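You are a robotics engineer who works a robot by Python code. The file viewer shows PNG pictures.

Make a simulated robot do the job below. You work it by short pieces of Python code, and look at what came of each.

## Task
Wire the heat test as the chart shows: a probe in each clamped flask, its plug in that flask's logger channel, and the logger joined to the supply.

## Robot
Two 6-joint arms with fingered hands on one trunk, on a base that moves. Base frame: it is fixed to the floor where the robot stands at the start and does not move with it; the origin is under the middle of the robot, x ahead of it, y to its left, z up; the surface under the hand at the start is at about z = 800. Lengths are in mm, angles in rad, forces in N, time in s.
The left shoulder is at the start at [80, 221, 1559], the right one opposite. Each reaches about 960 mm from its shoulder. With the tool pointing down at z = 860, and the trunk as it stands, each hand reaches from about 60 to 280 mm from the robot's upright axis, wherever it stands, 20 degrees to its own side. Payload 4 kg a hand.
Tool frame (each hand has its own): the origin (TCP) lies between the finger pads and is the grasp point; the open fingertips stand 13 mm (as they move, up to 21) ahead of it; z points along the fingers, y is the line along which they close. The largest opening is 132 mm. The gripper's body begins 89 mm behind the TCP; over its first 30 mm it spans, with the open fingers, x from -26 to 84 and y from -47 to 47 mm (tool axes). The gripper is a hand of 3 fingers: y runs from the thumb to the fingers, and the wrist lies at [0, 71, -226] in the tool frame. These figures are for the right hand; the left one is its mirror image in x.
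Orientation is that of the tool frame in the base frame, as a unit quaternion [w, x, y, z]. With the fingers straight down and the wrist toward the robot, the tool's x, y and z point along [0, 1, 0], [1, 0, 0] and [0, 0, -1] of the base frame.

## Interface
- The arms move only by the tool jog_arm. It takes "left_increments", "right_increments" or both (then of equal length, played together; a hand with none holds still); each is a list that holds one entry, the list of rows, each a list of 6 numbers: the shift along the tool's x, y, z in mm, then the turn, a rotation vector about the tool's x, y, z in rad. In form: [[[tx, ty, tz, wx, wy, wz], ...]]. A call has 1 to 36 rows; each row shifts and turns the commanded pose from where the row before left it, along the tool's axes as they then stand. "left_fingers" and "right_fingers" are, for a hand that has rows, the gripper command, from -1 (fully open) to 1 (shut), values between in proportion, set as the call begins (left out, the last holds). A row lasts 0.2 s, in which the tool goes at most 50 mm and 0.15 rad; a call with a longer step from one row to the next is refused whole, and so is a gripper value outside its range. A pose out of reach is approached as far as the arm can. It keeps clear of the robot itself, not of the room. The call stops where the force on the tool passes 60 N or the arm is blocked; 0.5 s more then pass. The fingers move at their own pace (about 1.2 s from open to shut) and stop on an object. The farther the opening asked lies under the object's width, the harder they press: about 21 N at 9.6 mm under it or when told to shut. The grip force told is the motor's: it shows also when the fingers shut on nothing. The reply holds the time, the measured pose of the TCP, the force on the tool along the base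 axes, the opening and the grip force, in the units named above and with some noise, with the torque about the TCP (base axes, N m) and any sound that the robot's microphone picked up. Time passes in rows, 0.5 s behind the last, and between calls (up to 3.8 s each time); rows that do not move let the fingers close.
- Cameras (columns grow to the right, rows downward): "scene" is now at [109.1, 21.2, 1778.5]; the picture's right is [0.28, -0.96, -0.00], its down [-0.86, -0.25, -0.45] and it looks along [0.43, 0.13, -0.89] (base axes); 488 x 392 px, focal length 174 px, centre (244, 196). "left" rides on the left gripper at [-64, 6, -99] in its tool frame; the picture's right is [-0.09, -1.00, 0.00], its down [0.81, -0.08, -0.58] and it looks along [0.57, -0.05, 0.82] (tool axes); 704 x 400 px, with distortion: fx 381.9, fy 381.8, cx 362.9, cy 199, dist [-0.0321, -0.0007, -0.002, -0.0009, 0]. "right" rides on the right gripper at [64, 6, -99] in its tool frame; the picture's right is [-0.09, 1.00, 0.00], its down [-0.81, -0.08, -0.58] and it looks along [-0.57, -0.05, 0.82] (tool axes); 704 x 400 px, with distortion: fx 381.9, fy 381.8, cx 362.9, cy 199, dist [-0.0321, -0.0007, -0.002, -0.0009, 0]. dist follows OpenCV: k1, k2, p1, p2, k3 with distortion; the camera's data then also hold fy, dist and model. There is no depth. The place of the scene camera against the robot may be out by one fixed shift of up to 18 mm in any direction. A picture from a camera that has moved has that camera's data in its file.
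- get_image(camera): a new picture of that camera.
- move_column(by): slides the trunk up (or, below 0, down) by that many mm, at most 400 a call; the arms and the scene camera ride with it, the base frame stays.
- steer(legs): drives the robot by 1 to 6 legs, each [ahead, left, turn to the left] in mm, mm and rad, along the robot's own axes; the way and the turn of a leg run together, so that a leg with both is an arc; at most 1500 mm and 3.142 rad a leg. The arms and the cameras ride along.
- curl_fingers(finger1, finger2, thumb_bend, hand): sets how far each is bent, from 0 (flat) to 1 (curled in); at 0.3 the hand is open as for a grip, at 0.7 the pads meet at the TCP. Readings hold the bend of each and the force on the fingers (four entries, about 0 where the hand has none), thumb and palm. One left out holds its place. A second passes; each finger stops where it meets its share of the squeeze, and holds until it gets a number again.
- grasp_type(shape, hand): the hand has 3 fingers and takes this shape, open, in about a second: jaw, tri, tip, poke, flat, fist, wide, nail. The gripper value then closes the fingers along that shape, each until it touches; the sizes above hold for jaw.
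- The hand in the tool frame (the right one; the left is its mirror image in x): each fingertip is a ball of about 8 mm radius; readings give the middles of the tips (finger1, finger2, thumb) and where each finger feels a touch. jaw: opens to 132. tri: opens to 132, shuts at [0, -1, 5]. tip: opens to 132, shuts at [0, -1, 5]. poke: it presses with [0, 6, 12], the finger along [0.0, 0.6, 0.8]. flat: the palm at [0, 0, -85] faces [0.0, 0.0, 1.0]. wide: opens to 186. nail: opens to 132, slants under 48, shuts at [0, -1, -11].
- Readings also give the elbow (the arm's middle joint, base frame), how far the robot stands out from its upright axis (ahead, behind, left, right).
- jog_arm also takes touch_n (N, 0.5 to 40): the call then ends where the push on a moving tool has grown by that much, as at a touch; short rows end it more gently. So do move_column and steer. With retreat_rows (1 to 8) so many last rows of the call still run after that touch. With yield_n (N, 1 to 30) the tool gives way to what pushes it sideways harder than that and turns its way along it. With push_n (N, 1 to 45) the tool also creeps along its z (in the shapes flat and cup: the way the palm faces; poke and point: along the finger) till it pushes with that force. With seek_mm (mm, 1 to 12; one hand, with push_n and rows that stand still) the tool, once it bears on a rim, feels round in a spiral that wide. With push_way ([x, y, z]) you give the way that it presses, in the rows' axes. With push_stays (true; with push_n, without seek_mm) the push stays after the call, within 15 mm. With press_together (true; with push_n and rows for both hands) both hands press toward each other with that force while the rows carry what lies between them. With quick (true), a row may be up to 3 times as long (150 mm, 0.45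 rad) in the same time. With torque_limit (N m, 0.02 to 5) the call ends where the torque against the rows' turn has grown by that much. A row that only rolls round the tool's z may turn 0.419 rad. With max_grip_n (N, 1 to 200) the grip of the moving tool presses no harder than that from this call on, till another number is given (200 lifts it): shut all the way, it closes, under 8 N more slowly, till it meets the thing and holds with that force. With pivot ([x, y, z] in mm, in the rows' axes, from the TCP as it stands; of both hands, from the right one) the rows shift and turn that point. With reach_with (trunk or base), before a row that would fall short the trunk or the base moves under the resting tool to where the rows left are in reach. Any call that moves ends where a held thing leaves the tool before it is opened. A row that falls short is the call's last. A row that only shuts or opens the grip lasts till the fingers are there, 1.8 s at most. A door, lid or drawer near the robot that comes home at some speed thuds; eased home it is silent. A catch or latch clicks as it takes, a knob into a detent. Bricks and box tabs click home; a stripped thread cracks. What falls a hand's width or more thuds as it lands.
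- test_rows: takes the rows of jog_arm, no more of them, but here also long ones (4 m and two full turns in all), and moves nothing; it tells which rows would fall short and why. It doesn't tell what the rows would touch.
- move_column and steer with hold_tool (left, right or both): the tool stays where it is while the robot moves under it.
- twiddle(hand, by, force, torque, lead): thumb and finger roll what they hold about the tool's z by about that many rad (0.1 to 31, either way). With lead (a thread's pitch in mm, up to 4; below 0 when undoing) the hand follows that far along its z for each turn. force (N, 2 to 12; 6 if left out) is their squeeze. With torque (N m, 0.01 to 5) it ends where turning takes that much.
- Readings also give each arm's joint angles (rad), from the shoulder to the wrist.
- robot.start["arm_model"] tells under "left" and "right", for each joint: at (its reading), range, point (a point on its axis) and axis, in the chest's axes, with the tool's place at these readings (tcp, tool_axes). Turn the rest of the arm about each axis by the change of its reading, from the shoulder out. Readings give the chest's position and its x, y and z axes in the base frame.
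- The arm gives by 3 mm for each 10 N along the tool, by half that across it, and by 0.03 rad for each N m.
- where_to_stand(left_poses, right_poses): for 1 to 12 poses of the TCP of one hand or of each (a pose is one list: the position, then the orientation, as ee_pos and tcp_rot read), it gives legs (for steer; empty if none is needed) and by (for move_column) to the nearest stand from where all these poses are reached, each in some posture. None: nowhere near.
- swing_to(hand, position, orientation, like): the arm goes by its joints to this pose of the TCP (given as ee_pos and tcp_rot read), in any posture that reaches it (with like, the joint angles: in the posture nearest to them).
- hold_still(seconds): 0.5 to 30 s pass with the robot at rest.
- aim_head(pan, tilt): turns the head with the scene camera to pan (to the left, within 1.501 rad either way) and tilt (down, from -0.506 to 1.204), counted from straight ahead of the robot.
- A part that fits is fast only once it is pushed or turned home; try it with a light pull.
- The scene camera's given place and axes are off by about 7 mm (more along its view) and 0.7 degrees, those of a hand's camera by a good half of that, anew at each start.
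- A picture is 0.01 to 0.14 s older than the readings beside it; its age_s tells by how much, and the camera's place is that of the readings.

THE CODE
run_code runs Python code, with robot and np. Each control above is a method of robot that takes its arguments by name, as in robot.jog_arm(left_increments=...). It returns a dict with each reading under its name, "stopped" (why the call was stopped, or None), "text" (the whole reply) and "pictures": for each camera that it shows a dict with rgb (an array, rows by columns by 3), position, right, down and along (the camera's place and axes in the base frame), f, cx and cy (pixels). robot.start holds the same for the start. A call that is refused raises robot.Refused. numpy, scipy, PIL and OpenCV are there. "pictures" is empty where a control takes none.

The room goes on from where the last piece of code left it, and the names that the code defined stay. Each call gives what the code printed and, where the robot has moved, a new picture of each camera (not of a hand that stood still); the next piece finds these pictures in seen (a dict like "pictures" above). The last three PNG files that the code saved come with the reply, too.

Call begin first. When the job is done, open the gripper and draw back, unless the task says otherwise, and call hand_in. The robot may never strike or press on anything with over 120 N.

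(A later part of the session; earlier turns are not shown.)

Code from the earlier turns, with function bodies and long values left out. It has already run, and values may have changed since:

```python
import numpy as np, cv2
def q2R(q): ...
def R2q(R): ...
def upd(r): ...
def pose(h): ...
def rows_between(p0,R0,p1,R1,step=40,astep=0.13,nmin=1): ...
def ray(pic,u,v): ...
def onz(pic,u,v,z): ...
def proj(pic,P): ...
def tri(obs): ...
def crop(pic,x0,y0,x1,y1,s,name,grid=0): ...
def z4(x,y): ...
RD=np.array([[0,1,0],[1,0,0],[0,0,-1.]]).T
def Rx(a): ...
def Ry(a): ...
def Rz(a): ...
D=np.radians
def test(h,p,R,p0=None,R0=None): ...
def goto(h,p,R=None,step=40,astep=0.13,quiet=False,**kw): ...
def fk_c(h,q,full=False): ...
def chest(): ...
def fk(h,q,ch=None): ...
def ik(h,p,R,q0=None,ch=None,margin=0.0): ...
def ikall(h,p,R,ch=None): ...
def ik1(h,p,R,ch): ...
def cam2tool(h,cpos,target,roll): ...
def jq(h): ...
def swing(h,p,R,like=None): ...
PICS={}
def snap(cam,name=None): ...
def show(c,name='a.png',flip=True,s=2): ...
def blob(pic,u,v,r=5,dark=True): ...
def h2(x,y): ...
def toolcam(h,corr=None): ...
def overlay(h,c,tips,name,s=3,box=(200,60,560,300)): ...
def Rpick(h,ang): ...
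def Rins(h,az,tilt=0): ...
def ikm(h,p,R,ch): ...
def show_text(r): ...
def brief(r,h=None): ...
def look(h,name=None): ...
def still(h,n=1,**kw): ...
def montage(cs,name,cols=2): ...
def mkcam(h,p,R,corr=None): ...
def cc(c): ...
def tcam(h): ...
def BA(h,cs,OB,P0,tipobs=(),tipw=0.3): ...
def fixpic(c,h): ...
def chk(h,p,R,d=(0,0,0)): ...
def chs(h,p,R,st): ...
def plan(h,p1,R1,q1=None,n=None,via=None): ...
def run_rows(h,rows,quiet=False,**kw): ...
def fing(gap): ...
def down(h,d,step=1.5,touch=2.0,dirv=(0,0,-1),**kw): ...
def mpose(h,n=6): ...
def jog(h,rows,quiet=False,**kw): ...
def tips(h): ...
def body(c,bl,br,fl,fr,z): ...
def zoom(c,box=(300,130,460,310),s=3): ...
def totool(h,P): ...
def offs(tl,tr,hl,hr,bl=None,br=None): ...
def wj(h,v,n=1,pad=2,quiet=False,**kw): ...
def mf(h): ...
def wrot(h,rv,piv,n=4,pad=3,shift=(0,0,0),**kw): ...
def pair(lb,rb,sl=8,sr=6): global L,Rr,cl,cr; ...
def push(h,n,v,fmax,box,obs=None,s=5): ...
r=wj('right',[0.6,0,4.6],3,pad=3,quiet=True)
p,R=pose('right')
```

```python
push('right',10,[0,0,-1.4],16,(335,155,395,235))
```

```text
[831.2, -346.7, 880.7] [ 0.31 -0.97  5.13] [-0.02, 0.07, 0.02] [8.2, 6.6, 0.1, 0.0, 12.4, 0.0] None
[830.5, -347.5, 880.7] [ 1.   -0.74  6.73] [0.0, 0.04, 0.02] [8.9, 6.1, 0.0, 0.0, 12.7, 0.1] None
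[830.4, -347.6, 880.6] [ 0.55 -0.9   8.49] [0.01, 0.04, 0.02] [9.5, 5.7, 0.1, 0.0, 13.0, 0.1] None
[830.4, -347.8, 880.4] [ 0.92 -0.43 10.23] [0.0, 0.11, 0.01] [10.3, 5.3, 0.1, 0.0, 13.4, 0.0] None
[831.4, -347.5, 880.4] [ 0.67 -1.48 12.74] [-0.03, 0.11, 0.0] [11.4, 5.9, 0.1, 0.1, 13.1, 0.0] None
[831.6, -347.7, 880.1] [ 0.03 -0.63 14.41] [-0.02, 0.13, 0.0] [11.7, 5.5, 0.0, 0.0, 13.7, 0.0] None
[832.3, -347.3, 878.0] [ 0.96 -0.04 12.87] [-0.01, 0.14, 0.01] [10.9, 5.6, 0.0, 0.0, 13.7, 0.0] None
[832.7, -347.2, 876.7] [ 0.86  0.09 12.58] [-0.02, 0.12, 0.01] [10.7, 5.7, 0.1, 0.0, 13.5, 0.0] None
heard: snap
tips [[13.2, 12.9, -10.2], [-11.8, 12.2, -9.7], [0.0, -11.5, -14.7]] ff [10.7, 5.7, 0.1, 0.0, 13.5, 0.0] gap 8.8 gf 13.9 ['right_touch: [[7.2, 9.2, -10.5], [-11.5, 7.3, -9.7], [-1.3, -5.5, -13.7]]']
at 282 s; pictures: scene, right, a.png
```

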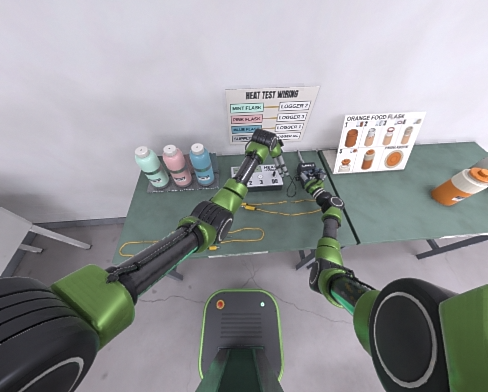

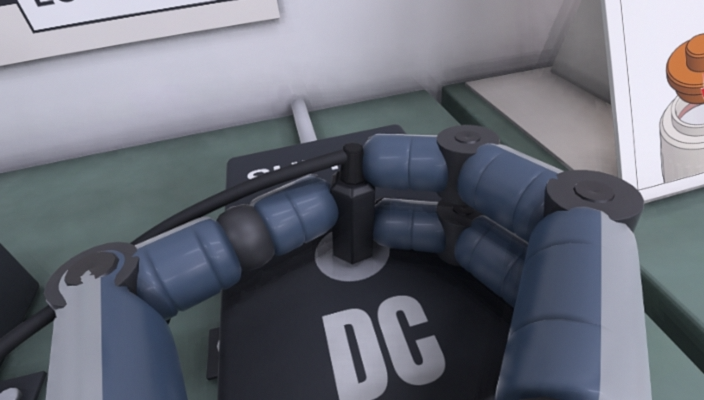

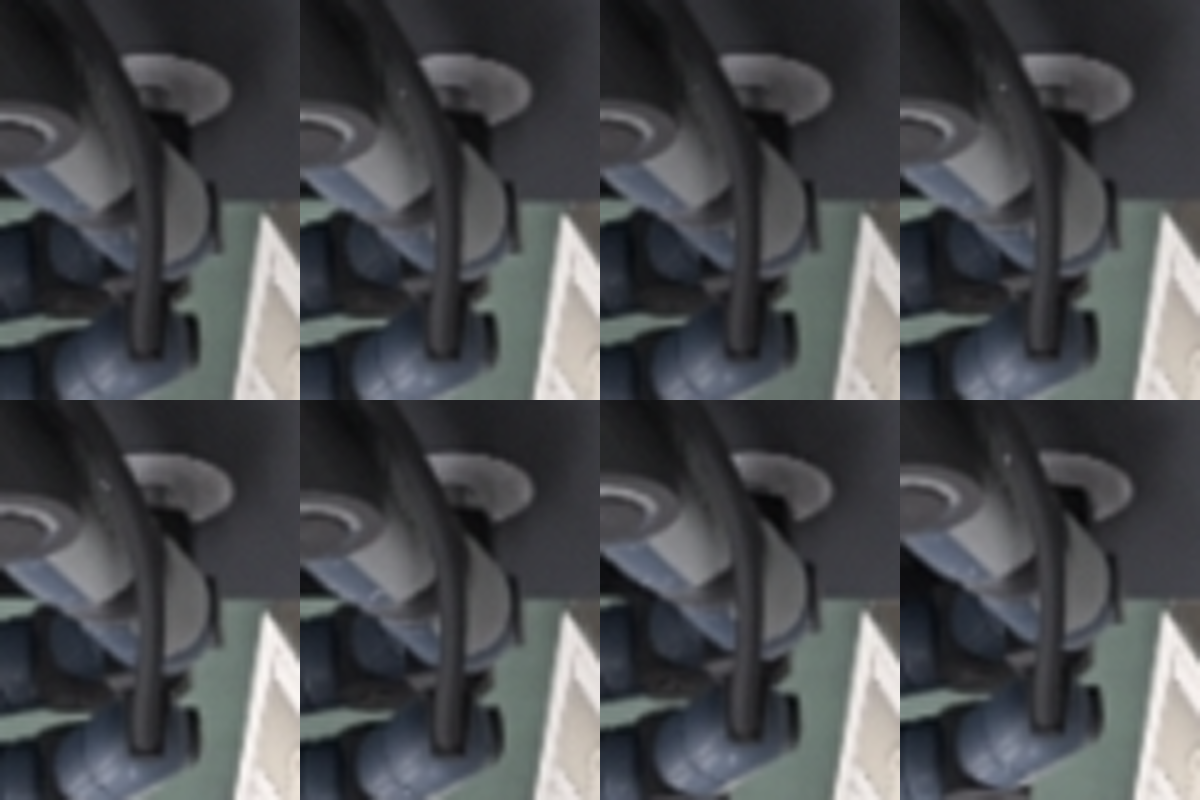

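```python
def unload(h,target=0.0,nmax=6):
    for i in range(nmax):
        f=mf(h)
        if abs(f[2]-target)<1.0: break
        r=wj(h,[np.clip(f[0]*0.3,-1,1),np.clip(f[1]*0.3,-1,1),np.clip((f[2]-target)*0.55,-2,5)],2,pad=3,quiet=True);print(r[h+'_ee_pos'],mf(h));show_text(r)
push('right',2,[0,0,-1.3],17,(335,155,395,235))
unload('right',-2.0)
unload('right',0)
jog('right',[[0]*6]*2,right_fingers=fing(22),max_grip_n=200)
wj('right',[-28,0,6],5)
pair((320,150,410,250),(280,100,420,290))
```

```text
[832.5, -347.1, 876.4] [ 1.25 -0.04 15.45] [-0.05, 0.19, -0.02] [12.4, 5.6, 0.1, 0.0, 14.1, 0.1] None
[832.9, -347.0, 876.2] [ 0.27  0.22 17.97] [-0.02, 0.18, -0.01] [13.0, 5.7, 0.0, 0.1, 14.5, 0.0] None
tips [[13.2, 12.9, -10.2], [-12.2, 13.4, -10.9], [0.0, -11.5, -14.7]] ff [13.0, 5.7, 0.0, 0.1, 14.5, 0.0] gap 8.8 gf 13.9 ['right_touch: [[8.2, 8.6, -9.7], [-11.0, 7.3, -9.8], [-1.1, -4.7, -14.3]]']
[832.6, -346.7, 876.7] [1.93 0.25 9.46]
[830.7, -347.4, 877.2] [ 1.78 -0.26  0.64]
[830.9, -347.5, 877.3] [1.02 0.15 0.43]
[832.2, -347.2, 878.4] [-0.1   0.25 -1.59]
[832.5, -347.3, 878.4] [-0.24  0.2  -0.61]
right pos [832.4, -346.2, 878.6] q [0.058, 0.728, -0.061, 0.68] F [0.1, -0.9, 0.5] M [0.01, -0.01, 0.01] gap 22.6 gf 0.1
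right pos [803.8, -346.2, 884.6] q [0.058, 0.728, -0.061, 0.68] F [0.5, -0.9, 0.1] M [0.01, -0.02, -0.01] gap 21.9 gf 0.1
at 292 s; pictures: scene, right, a.png, l.png, r.png
```

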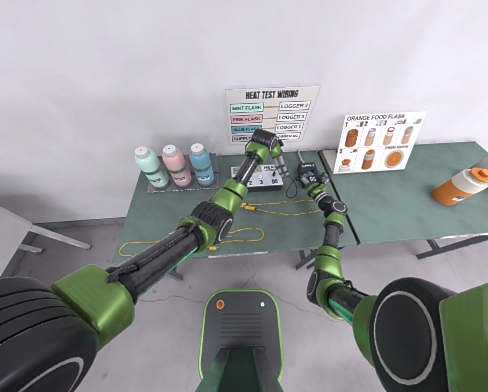

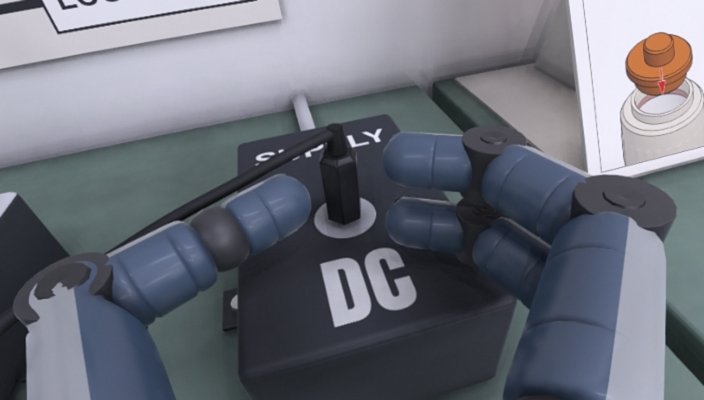

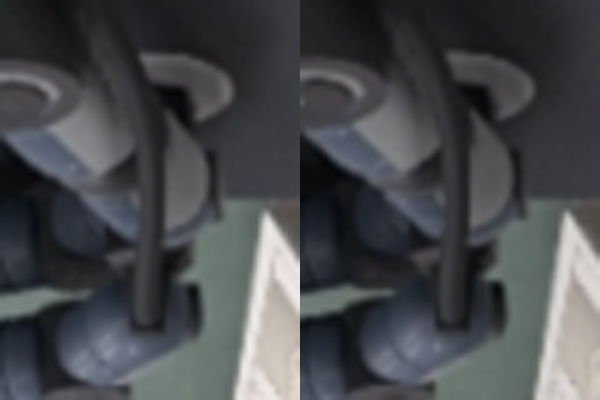

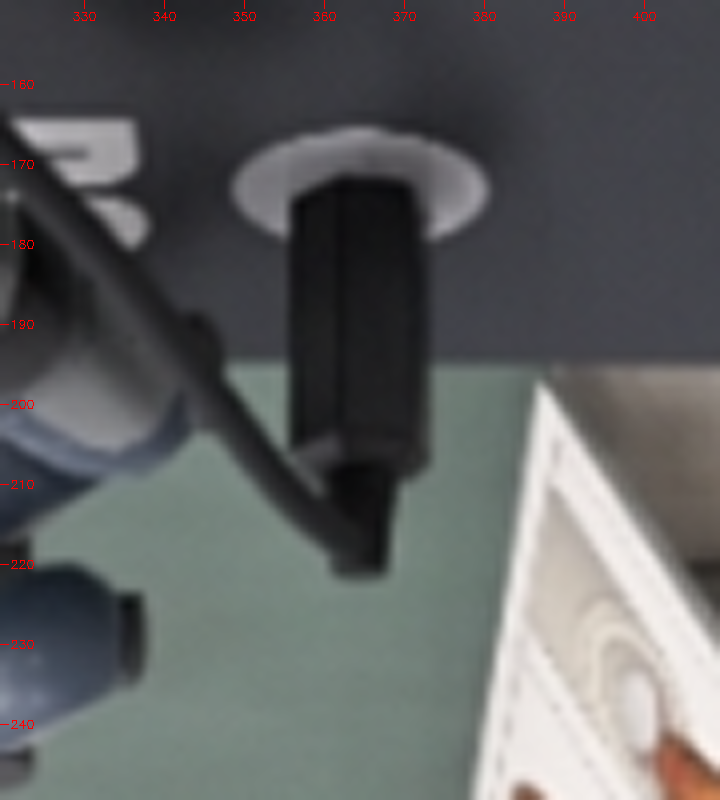

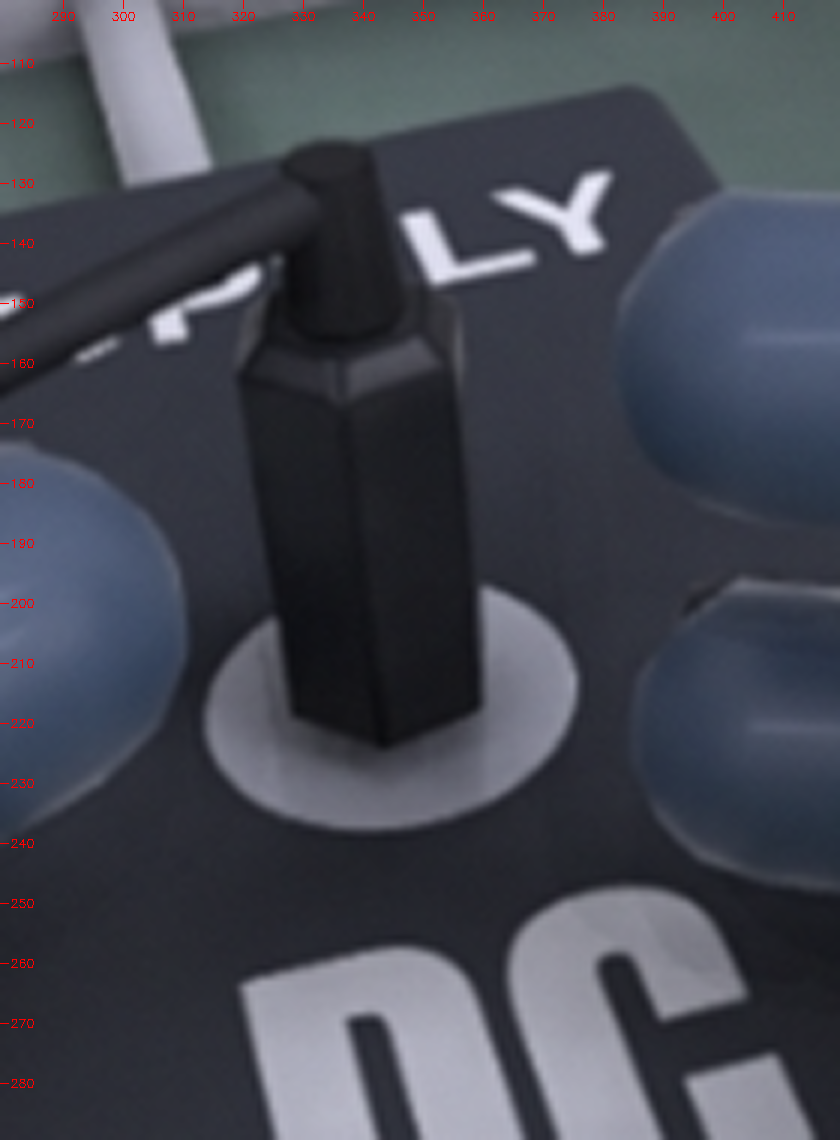

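```python
wj('right',[-50,-30,30],5,pad=0,right_fingers=fing(8),quiet=True)
wj('right',[-40,0,70],4,pad=0)
c0=look('left')
goto('left',[680,-40,1020],None)
rows,path,w=plan('left',[600,340,1060],Ry(D(-30))@Rz(D(-110))@RD,[0.17,0.2,2.2,-0.5,-1.5,-2.2]);print(len(rows),w,path[-1][2])
run_rows('left',rows)
rows,path,w=plan('right',[630,-70,940],Rpick('right',D(77)),[-0.4,0.35,1.8,-0.45,-1.6,-2.6],via=[0,0,50]);print(len(rows),w,path[-1][2])
if w<2: run_rows('right',rows,right_fingers=-1)
c=look('right','A1');show(c,'a.png',False);show(c0,'b.png',True,1)
```

```text
right pos [713.8, -376.2, 985.4] q [0.058, 0.729, -0.061, 0.68] F [0.1, 0.1, -0.2] M [0.0, 0.02, -0.01] gap 6.7 gf 0.1
left pos [679.2, -40.1, 1021.3] q [-0.171, -0.677, 0.687, -0.201] F [0.2, -0.1, -0.6] M [0.02, 0.0, 0.02] gap 131.8 gf 0.1
13 0.006014794377049981 [ 0.088  0.122  0.     2.464 -0.593 -1.716 -2.181]
left pos [601.7, 339.1, 1059.4] q [-0.043, 0.951, -0.167, 0.255] F [0.2, 0.6, -0.4] M [0.02, -0.02, 0.0] gap 131.8 gf 0.0
[ 0.089  0.115  0.     2.48  -0.592 -1.723 -2.183]
33 0.0022204284008534563 [-0.344  0.232  0.     2.006 -0.353 -1.62  -2.706]
right pos [630.0, -70.3, 939.4] q [0.001, -0.622, 0.783, 0.0] F [-0.5, 0.9, 0.4] M [0.0, 0.03, -0.02] gap 132.2 gf 0.1
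[-0.347  0.218  0.     2.028 -0.356 -1.627 -2.702]
at 308 s; pictures: scene, right, left, a.png, b.png
```

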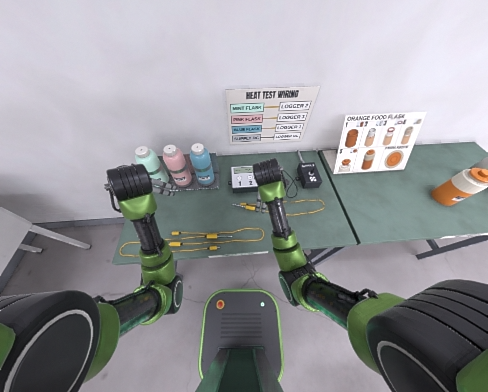

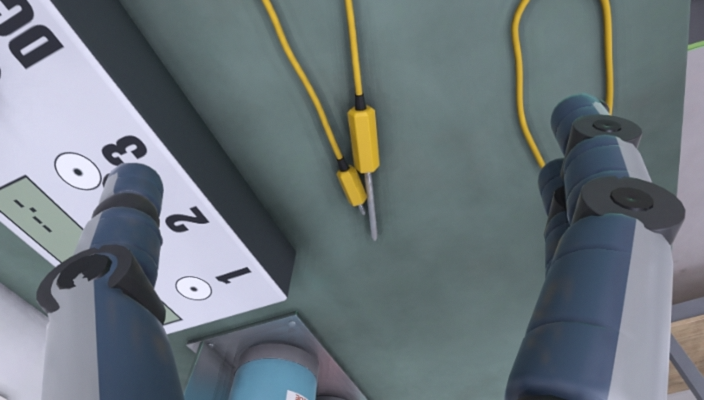

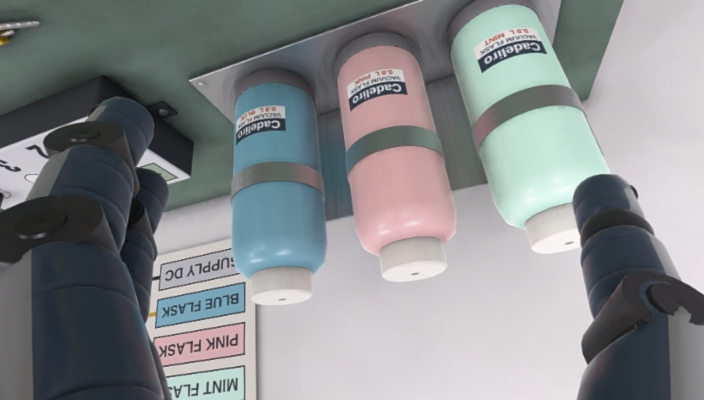

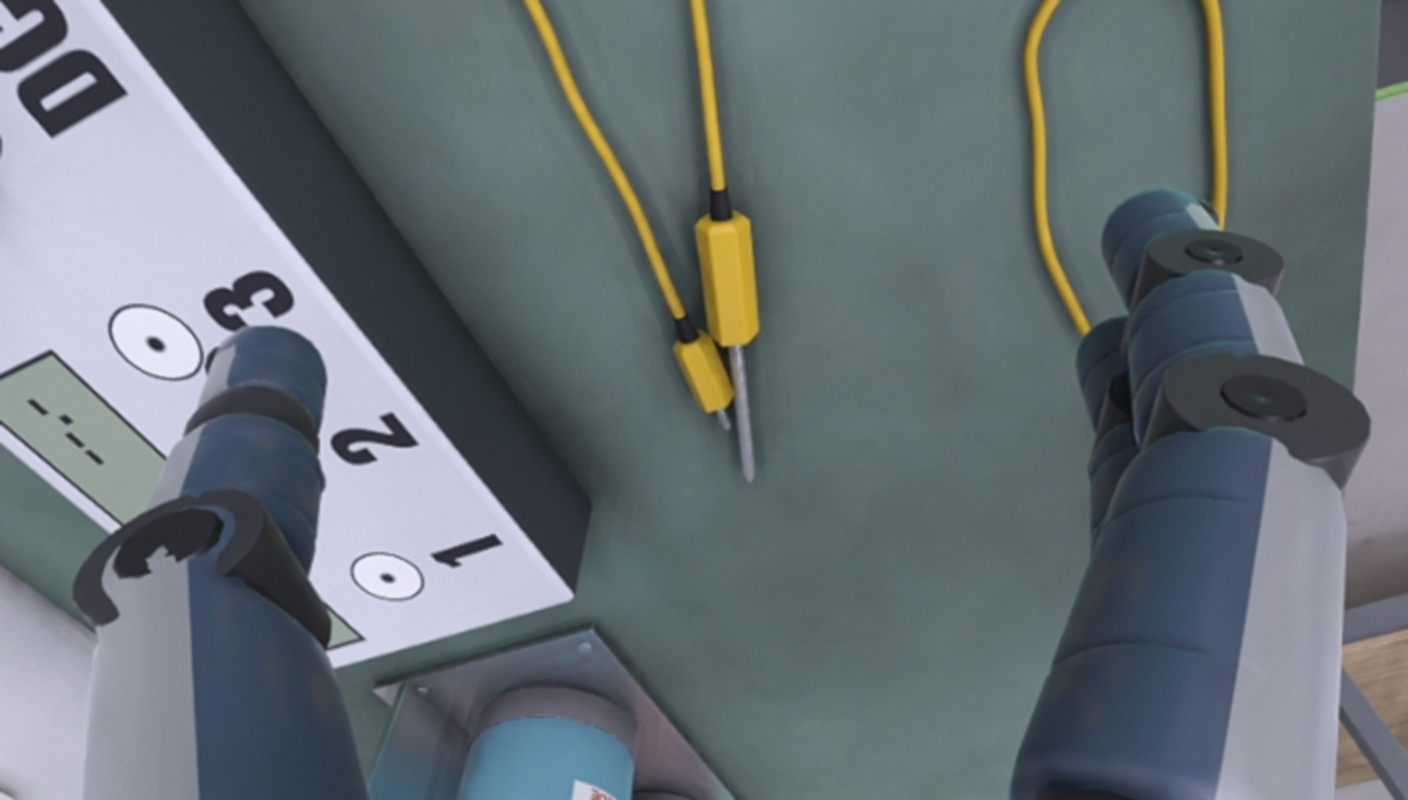

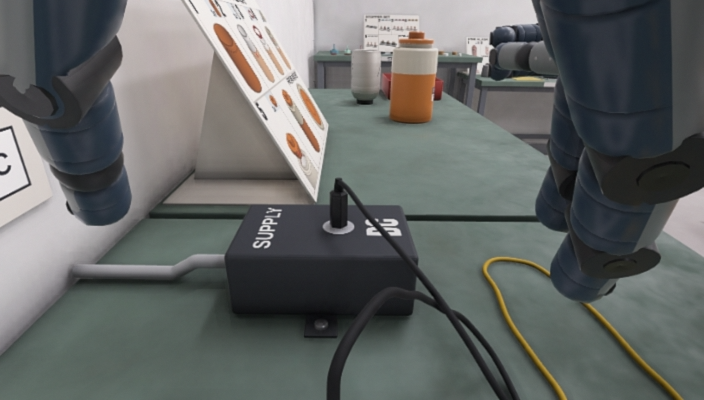

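```python
c=cc(PICS['A1'])
B,F=body(c,h2(696,228),h2(750,222),h2(708,335),h2(759,328),807.5)
d=(F-B)/np.linalg.norm(F-B);g=B+16*d;ang=np.arctan2(d[1],d[0])
goto('right',[g[0],g[1],900],Rpick('right',ang),right_fingers=fing(26))
goto('right',[g[0],g[1],830],Rpick('right',ang),step=20);still('right',2)
c=look('right','A2');crop(c,240,40,480,340,4,'a.png',10)
```

```text
back [637.389 -36.239 807.5  ] front [646.629   3.062 807.5  ] len 40.4 w 17.7 18.4 ang 76.8
right pos [641.3, -19.3, 900.4] q [0.001, -0.622, 0.783, 0.0] F [0.0, 0.0, -0.7] M [-0.03, 0.0, 0.02] gap 81.6 gf 0.0
right pos [640.6, -23.5, 828.1] q [-0.002, -0.621, 0.784, 0.001] F [-0.2, -0.3, -0.1] M [-0.02, 0.02, 0.03] gap 25.6 gf 0.1
at 311 s; pictures: scene, right, a.png
```

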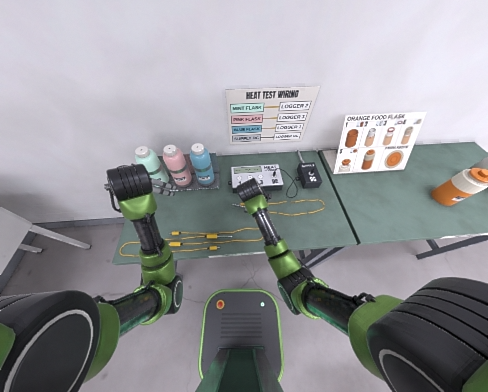

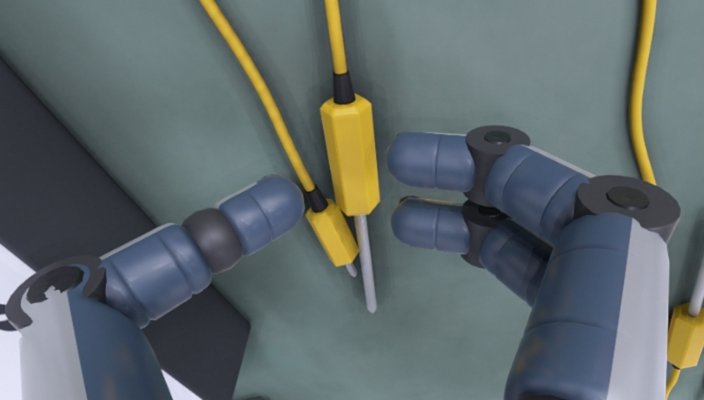

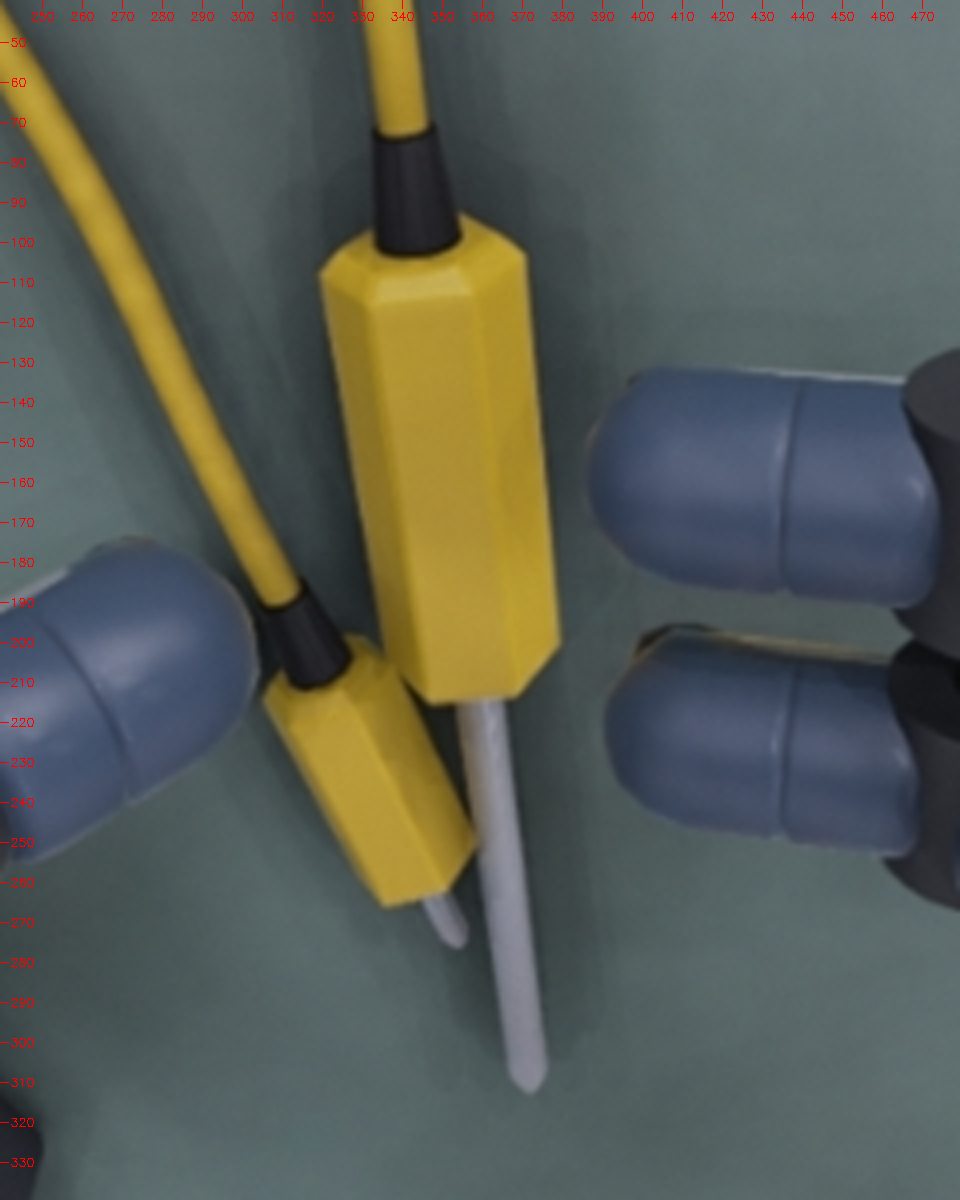

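```python
B,F=body(cc(PICS['A2']),(319.5,108),(371,102.5),(335.5,205),(379.5,201),808)
print('needle tip',onz(cc(PICS['A2']),371.5,312,808))
d=(F-B)/np.linalg.norm(F-B);g=B+14.5*d;ang=np.arctan2(d[1],d[0]);R=Rpick('right',ang);g=g+R[:,1]*1.0
goto('right',[g[0],g[1],818],R,right_fingers=fing(24),step=10)
down('right',24,step=1,touch=2.5);tips('right')
c=look('right','A3');crop(c,250,80,450,330,4,'a.png',10)
```

```text
back [638.392 -37.07  808.   ] front [648.041   4.067 808.   ] len 42.3 w 18.1 18.2 ang 76.8
needle tip [663.968  72.838 808.   ]
right pos [641.0, -21.4, 818.3] q [-0.001, -0.621, 0.784, 0.001] F [0.0, -1.0, -0.4] M [-0.03, 0.03, -0.02] gap 24.4 gf 0.1
right pos [641.3, -20.6, 801.6] q [0.0, -0.621, 0.784, 0.0] F [0.0, -0.3, 1.8] M [-0.04, -0.05, -0.02] gap 23.7 gf 0.0
STOPPED stopped in row 21 (right hand): the force on the tool changed by as much as was asked; the commanded pose now lies on the row's line, as far along as the tool got
stopped in row 21 (right hand): the force on the tool changed by as much as was asked; the commanded pose now lies on the row's line, as far along as the tool got
tips [[11.7, 19.7, -10.7], [-12.1, 19.9, -10.3], [-0.5, -21.0, -12.6]] ff [0.0, 0.0, 0.1, 0.0, 0.0, 0.0] gap 23.7 gf 0.0 []
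at 316 s; pictures: scene, right, a.png
```

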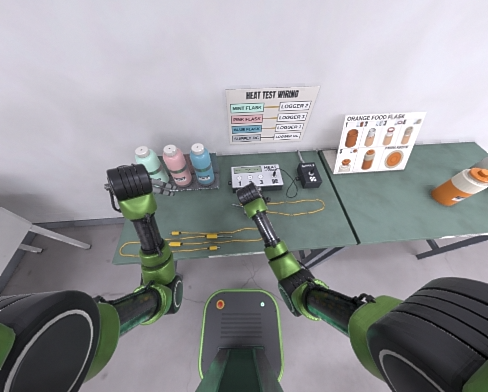

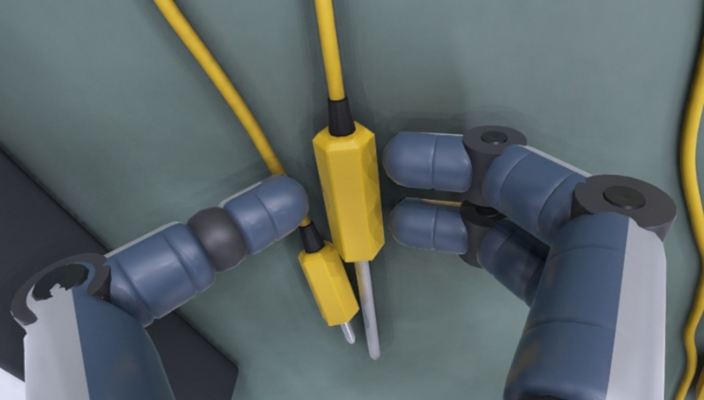

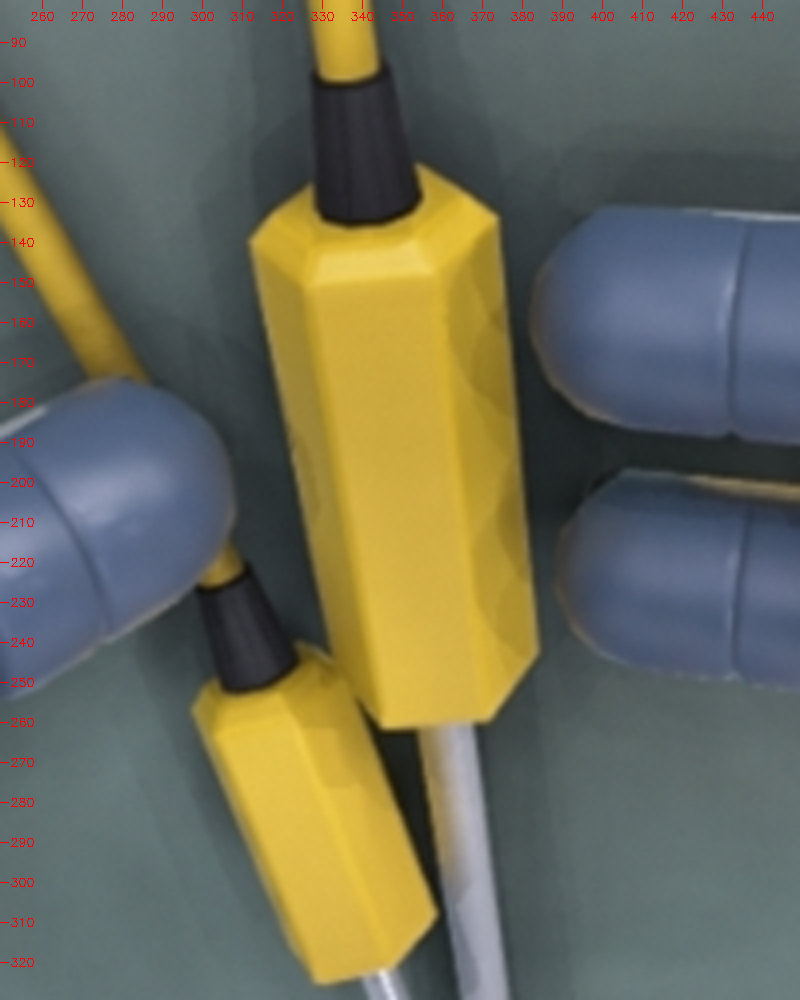

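```python
jog('right',[[0,0,-3,0,0,0],[0,1.8,0,0,0,0],[0]*6],right_fingers=fing(20));tips('right')
down('right',9,step=1,touch=2.5);tips('right')
jog('right',[[0]*6]*3,push_n=3);tips('right')
c=look('right','A4');crop(c,250,80,450,330,4,'a.png',10)
```

```text
right pos [639.4, -21.0, 804.0] q [-0.001, -0.621, 0.784, 0.002] F [0.5, 0.4, 0.9] M [-0.01, -0.01, -0.02] gap 19.9 gf 0.2
tips [[12.5, 17.9, -10.5], [-11.3, 17.9, -10.6], [0.3, -19.4, -10.8]] ff [0.0, 0.0, 0.0, 0.0, 0.0, 0.0] gap 19.9 gf 0.2 []
right pos [639.1, -20.2, 801.8] q [0.0, -0.621, 0.784, 0.001] F [-0.3, -0.5, 1.0] M [0.0, 0.01, -0.03] gap 20.3 gf 0.1
STOPPED stopped in row 6 (right hand): the force on the tool changed by as much as was asked; the commanded pose now lies on the row's line, as far along as the tool got
stopped in row 6 (right hand): the force on the tool changed by as much as was asked; the commanded pose now lies on the row's line, as far along as the tool got
tips [[12.5, 17.9, -10.5], [-11.3, 17.9, -10.6], [-0.2, -18.8, -11.1]] ff [0.1, 0.1, 0.0, 0.0, 0.0, 0.0] gap 20.3 gf 0.1 []
right pos [639.1, -20.3, 801.5] q [0.0, -0.621, 0.784, 0.0] F [-0.1, -0.3, 2.6] M [-0.02, -0.04, -0.02] gap 19.8 gf 0.0
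tips [[12.5, 17.9, -10.5], [-11.3, 17.9, -10.6], [-0.2, -18.8, -11.1]] ff [0.0, 0.0, 0.1, 0.0, 0.0, 0.1] gap 19.8 gf 0.0 []
at 320 s; pictures: scene, right, a.png
```

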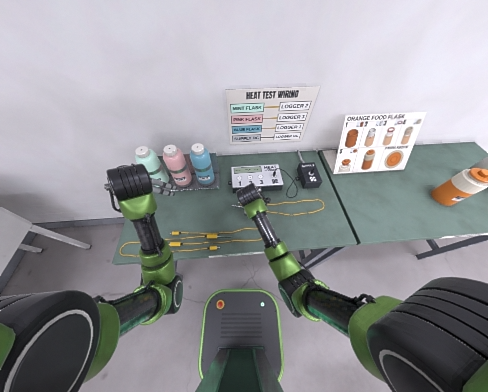

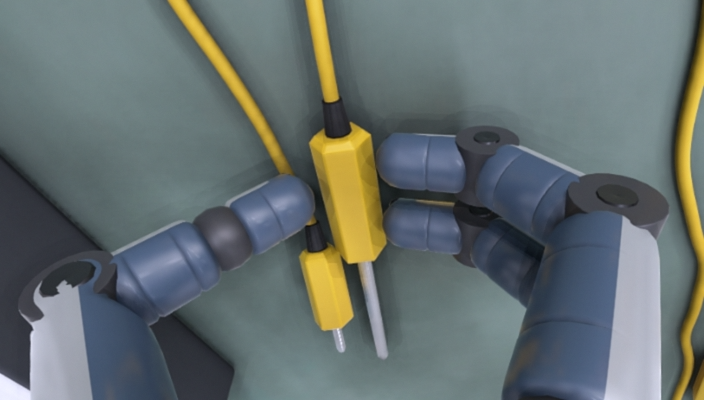

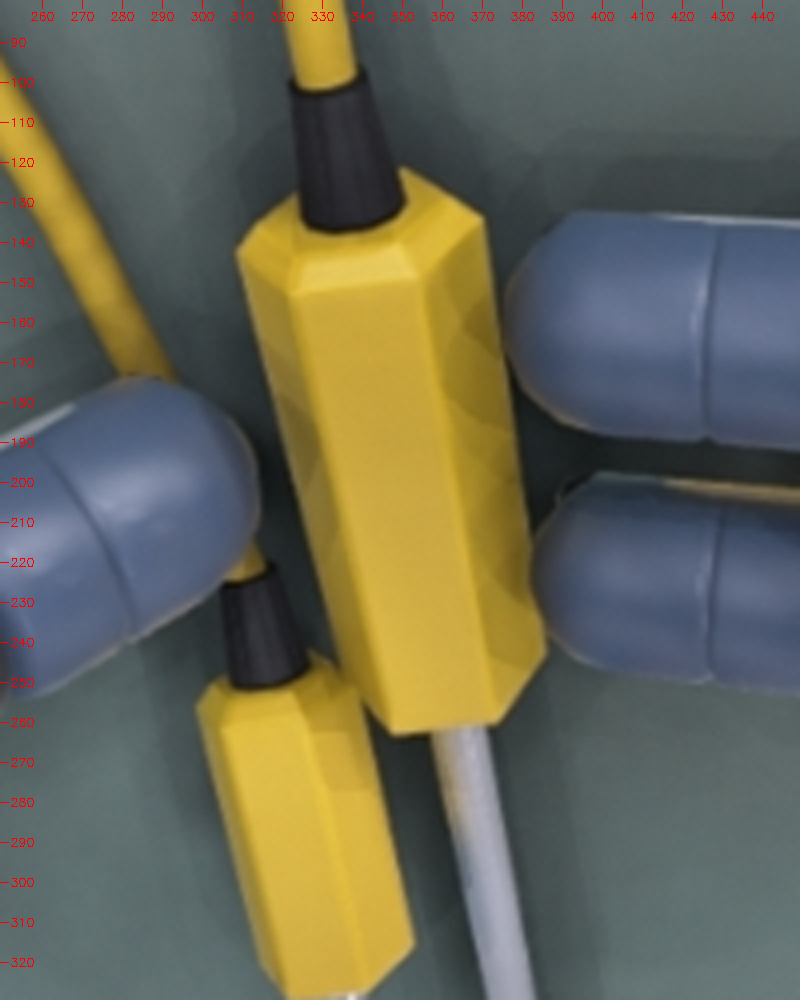

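```python
ims=[];BX=(250,80,450,330)
jog('right',[[0,0,-2,0,0,0]]+[[0]*6]*3,right_fingers=1,max_grip_n=5);tips('right');ims.append(zoom(look('right'),BX,2))
jog('right',[[0,0,-3,0,0,0],[0,0,-2,0,0,0]]+[[0,5,0,0,0,0]]*5+[[0]*6]*2);tips('right');ims.append(zoom(look('right'),BX,2))
montage(ims,'a.png')
```

```text
right pos [639.3, -20.2, 802.0] q [-0.001, -0.621, 0.784, 0.001] F [-0.4, 0.6, -0.2] M [0.03, 0.01, -0.01] gap 10.9 gf 4.7
tips [[10.8, 12.3, -10.5], [-13.0, 15.9, -10.6], [-0.9, -14.1, -12.9]] ff [2.1, 2.0, 0.0, 0.0, 3.6, 0.1] gap 10.9 gf 4.7 ['right_touch: [[10.0, 7.2, -6.1], [-13.3, 10.1, -6.2], [0.4, -8.7, -9.3]]']
right pos [613.6, -14.9, 807.8] q [-0.001, -0.621, 0.784, 0.001] F [0.3, -0.6, 0.1] M [0.03, 0.0, 0.01] gap 10.8 gf 5.1
tips [[12.4, 12.9, -11.0], [-13.0, 15.9, -10.6], [-0.3, -13.1, -12.9]] ff [2.4, 1.9, 0.1, 0.1, 3.8, 0.0] gap 10.8 gf 5.1 ['right_touch: [[9.1, 7.8, -6.0], [-13.7, 8.5, -5.7], [1.1, -7.1, -8.9]]']
at 323 s; pictures: scene, right, a.png
```

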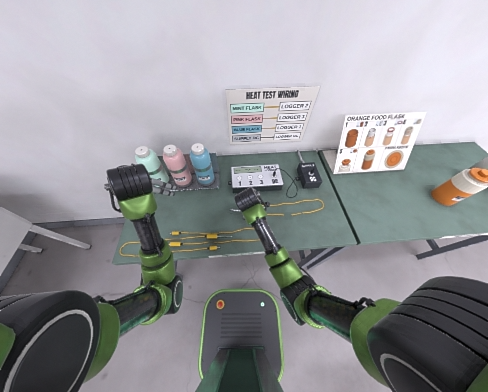

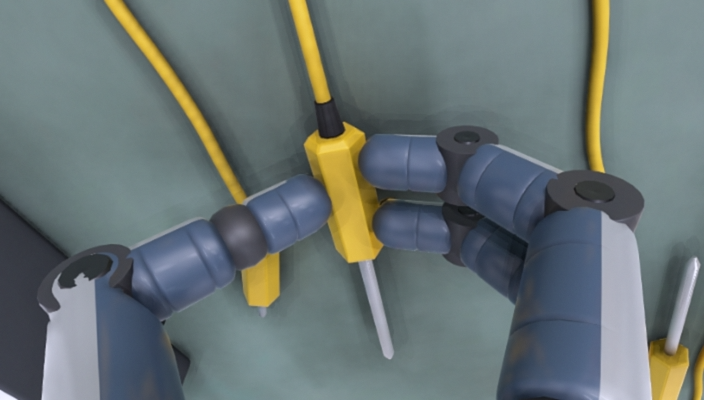

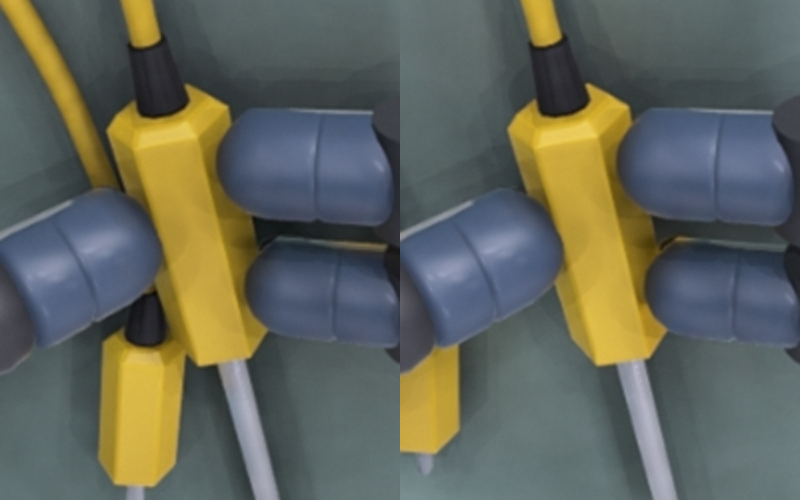

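```python
down('right',8,step=1,touch=1.5)
jog('right',[[0]*6]*2,right_fingers=fing(25))
down('right',8,step=1,touch=2.5);tips('right')
c=look('right','A5');crop(c,250,80,450,330,4,'a.png',10)
```

```text
right pos [614.1, -14.6, 802.2] q [-0.001, -0.621, 0.784, 0.001] F [0.4, -0.5, -0.2] M [-0.03, 0.01, 0.02] gap 11.3 gf 4.7
STOPPED stopped in row 7 (right hand): the force on the tool changed by as much as was asked; the commanded pose now lies on the row's line, as far along as the tool got
stopped in row 7 (right hand): the force on the tool changed by as much as was asked; the commanded pose now lies on the row's line, as far along as the tool got
right pos [614.1, -14.5, 802.4] q [-0.001, -0.621, 0.784, 0.001] F [0.1, -0.1, -0.3] M [-0.01, 0.0, -0.03] gap 24.9 gf 0.1
right pos [614.9, -15.7, 798.3] q [-0.001, -0.621, 0.784, 0.001] F [-0.7, -0.5, 2.7] M [-0.01, -0.06, -0.03] gap 24.5 gf 0.1
STOPPED stopped in row 8 (right hand): the force on the tool changed by as much as was asked; the commanded pose now lies on the row's line, as far along as the tool got
stopped in row 8 (right hand): the force on the tool changed by as much as was asked; the commanded pose now lies on the row's line, as far along as the tool got
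tips [[12.5, 19.9, -10.4], [-11.7, 20.0, -10.8], [-0.2, -21.4, -12.3]] ff [0.1, 0.0, 0.0, 0.0, 1.6, 0.0] gap 24.5 gf 0.1 ['right_touch: [-, -, [-0.3, -20.0, -0.7]]']
at 328 s; pictures: scene, right, a.png
```

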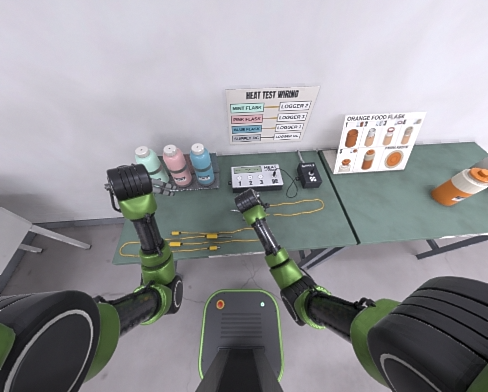

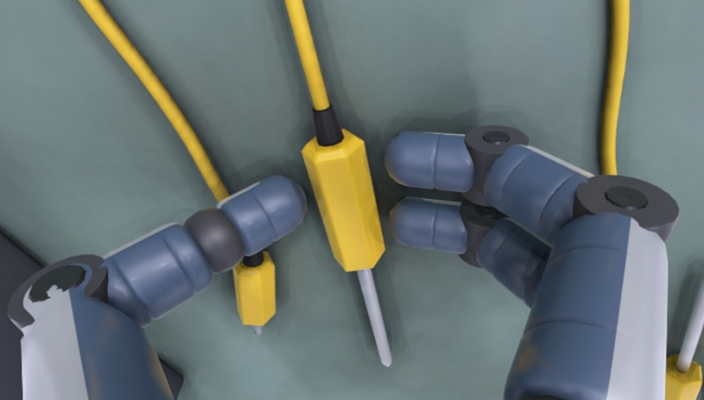

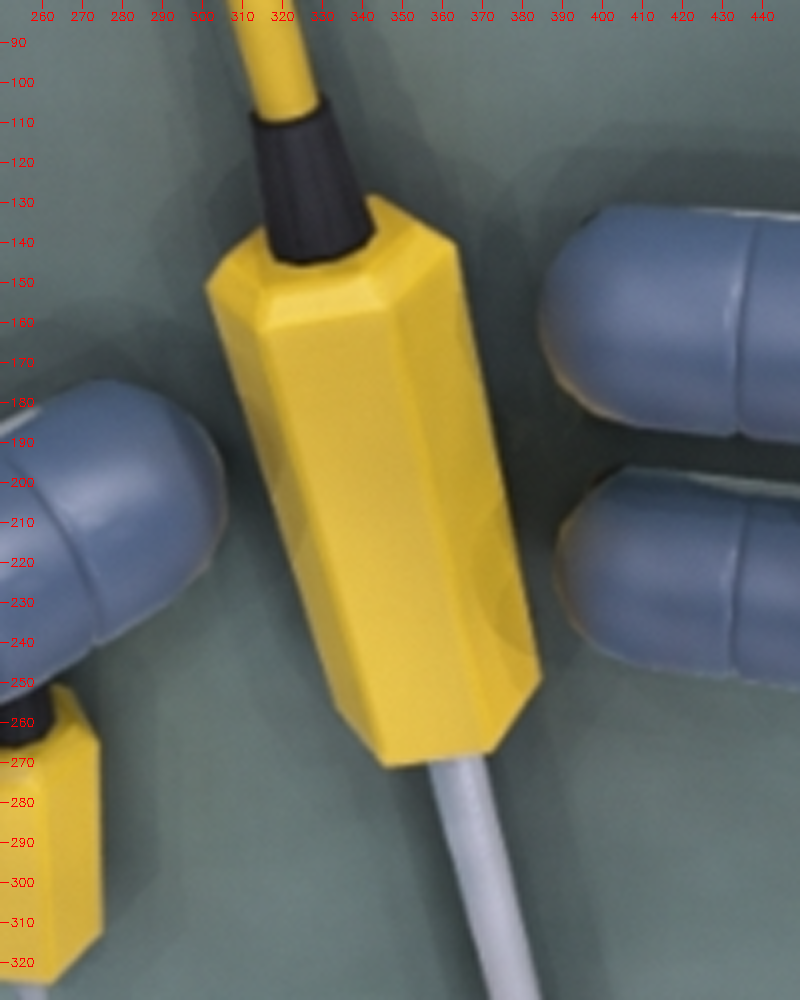

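```python
def square(h,B,F,s):
    d=(F-B)/np.linalg.norm(F-B);g=B+s*d
    a=np.arctan2(d[1],d[0]) if h=='left' else np.arctan2(-d[1],-d[0])
    print('shift',g[:2],'turn',np.degrees(a))
    n=max(1,int(np.ceil(abs(a)/0.08)))
    jog(h,[[0,0,-1.5,0,0,0],[g[0],g[1]+0.4,0,0,0,0]]+[[0,0,0,0,0,a/n]]*n+[[0,0,1.2,0,0,0]],quiet=True)
def grasp(h,BX,f=15,s=2):
    ims=[];kw={h+'_fingers':1}
    jog(h,[[0]*6]*3,push_n=3,quiet=True)
    jog(h,[[0]*6]*3,push_n=3,max_grip_n=5,**kw);tips(h);ims.append(zoom(look(h),BX,s))
    jog(h,[[0,0,-4,0,0,0]]*2+[[0]*6]*2,quiet=True);tips(h);ims.append(zoom(look(h),BX,s))
    jog(h,[[0]*6]*5,max_grip_n=f,**kw);tips(h);ims.append(zoom(look(h),BX,s))
    montage(ims,'a.png',3)
B,F=body(tcam('right'),(301,151),(363.5,140.5),(333.5,256),(384.8,249),-9.3)
square('right',B,F,15.5)
grasp('right',(250,80,450,380))
```

```text
back [16.855 -2.879 -9.3  ] front [-24.041   0.685  -9.3  ] len 41.1 w 17.8 17.7 ang 175.0
shift [ 1.414 -1.533] turn -4.979985156664145
right pos [616.0, -17.2, 799.0] q [0.001, -0.655, 0.756, 0.0] F [1.1, 1.2, 2.3] M [-0.03, -0.02, -0.01] gap 14.5 gf 4.9
tips [[11.5, 15.1, -10.6], [-12.9, 14.9, -10.0], [-0.2, -15.6, -13.9]] ff [2.3, 2.4, 0.1, 0.0, 5.4, 0.1] gap 14.5 gf 4.9 ['right_touch: [[10.5, 7.9, -9.8], [-12.0, 7.1, -9.6], [-0.3, -10.2, -9.0]]']
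tips [[12.2, 14.1, -11.2], [-11.5, 14.2, -11.0], [-0.2, -15.6, -13.9]] ff [1.8, 1.8, 0.1, 0.0, 3.4, 0.0] gap 13.9 gf 5.4 ['right_touch: [[12.0, 7.7, -9.6], [-12.2, 8.2, -10.4], [0.5, -8.8, -10.0]]']
right pos [614.6, -17.2, 805.2] q [0.001, -0.655, 0.756, 0.0] F [-0.3, 0.1, -0.3] M [0.0, 0.0, 0.01] gap 13.1 gf 14.8
tips [[12.0, 12.9, -11.3], [-12.1, 12.4, -11.5], [0.4, -14.3, -13.2]] ff [5.9, 5.7, 0.0, 0.1, 11.1, 0.0] gap 13.1 gf 14.8 ['right_touch: [[10.8, 7.4, -10.6], [-11.6, 7.6, -10.5], [0.0, -9.6, -11.2]]']
at 334 s; pictures: scene, right, a.png
```

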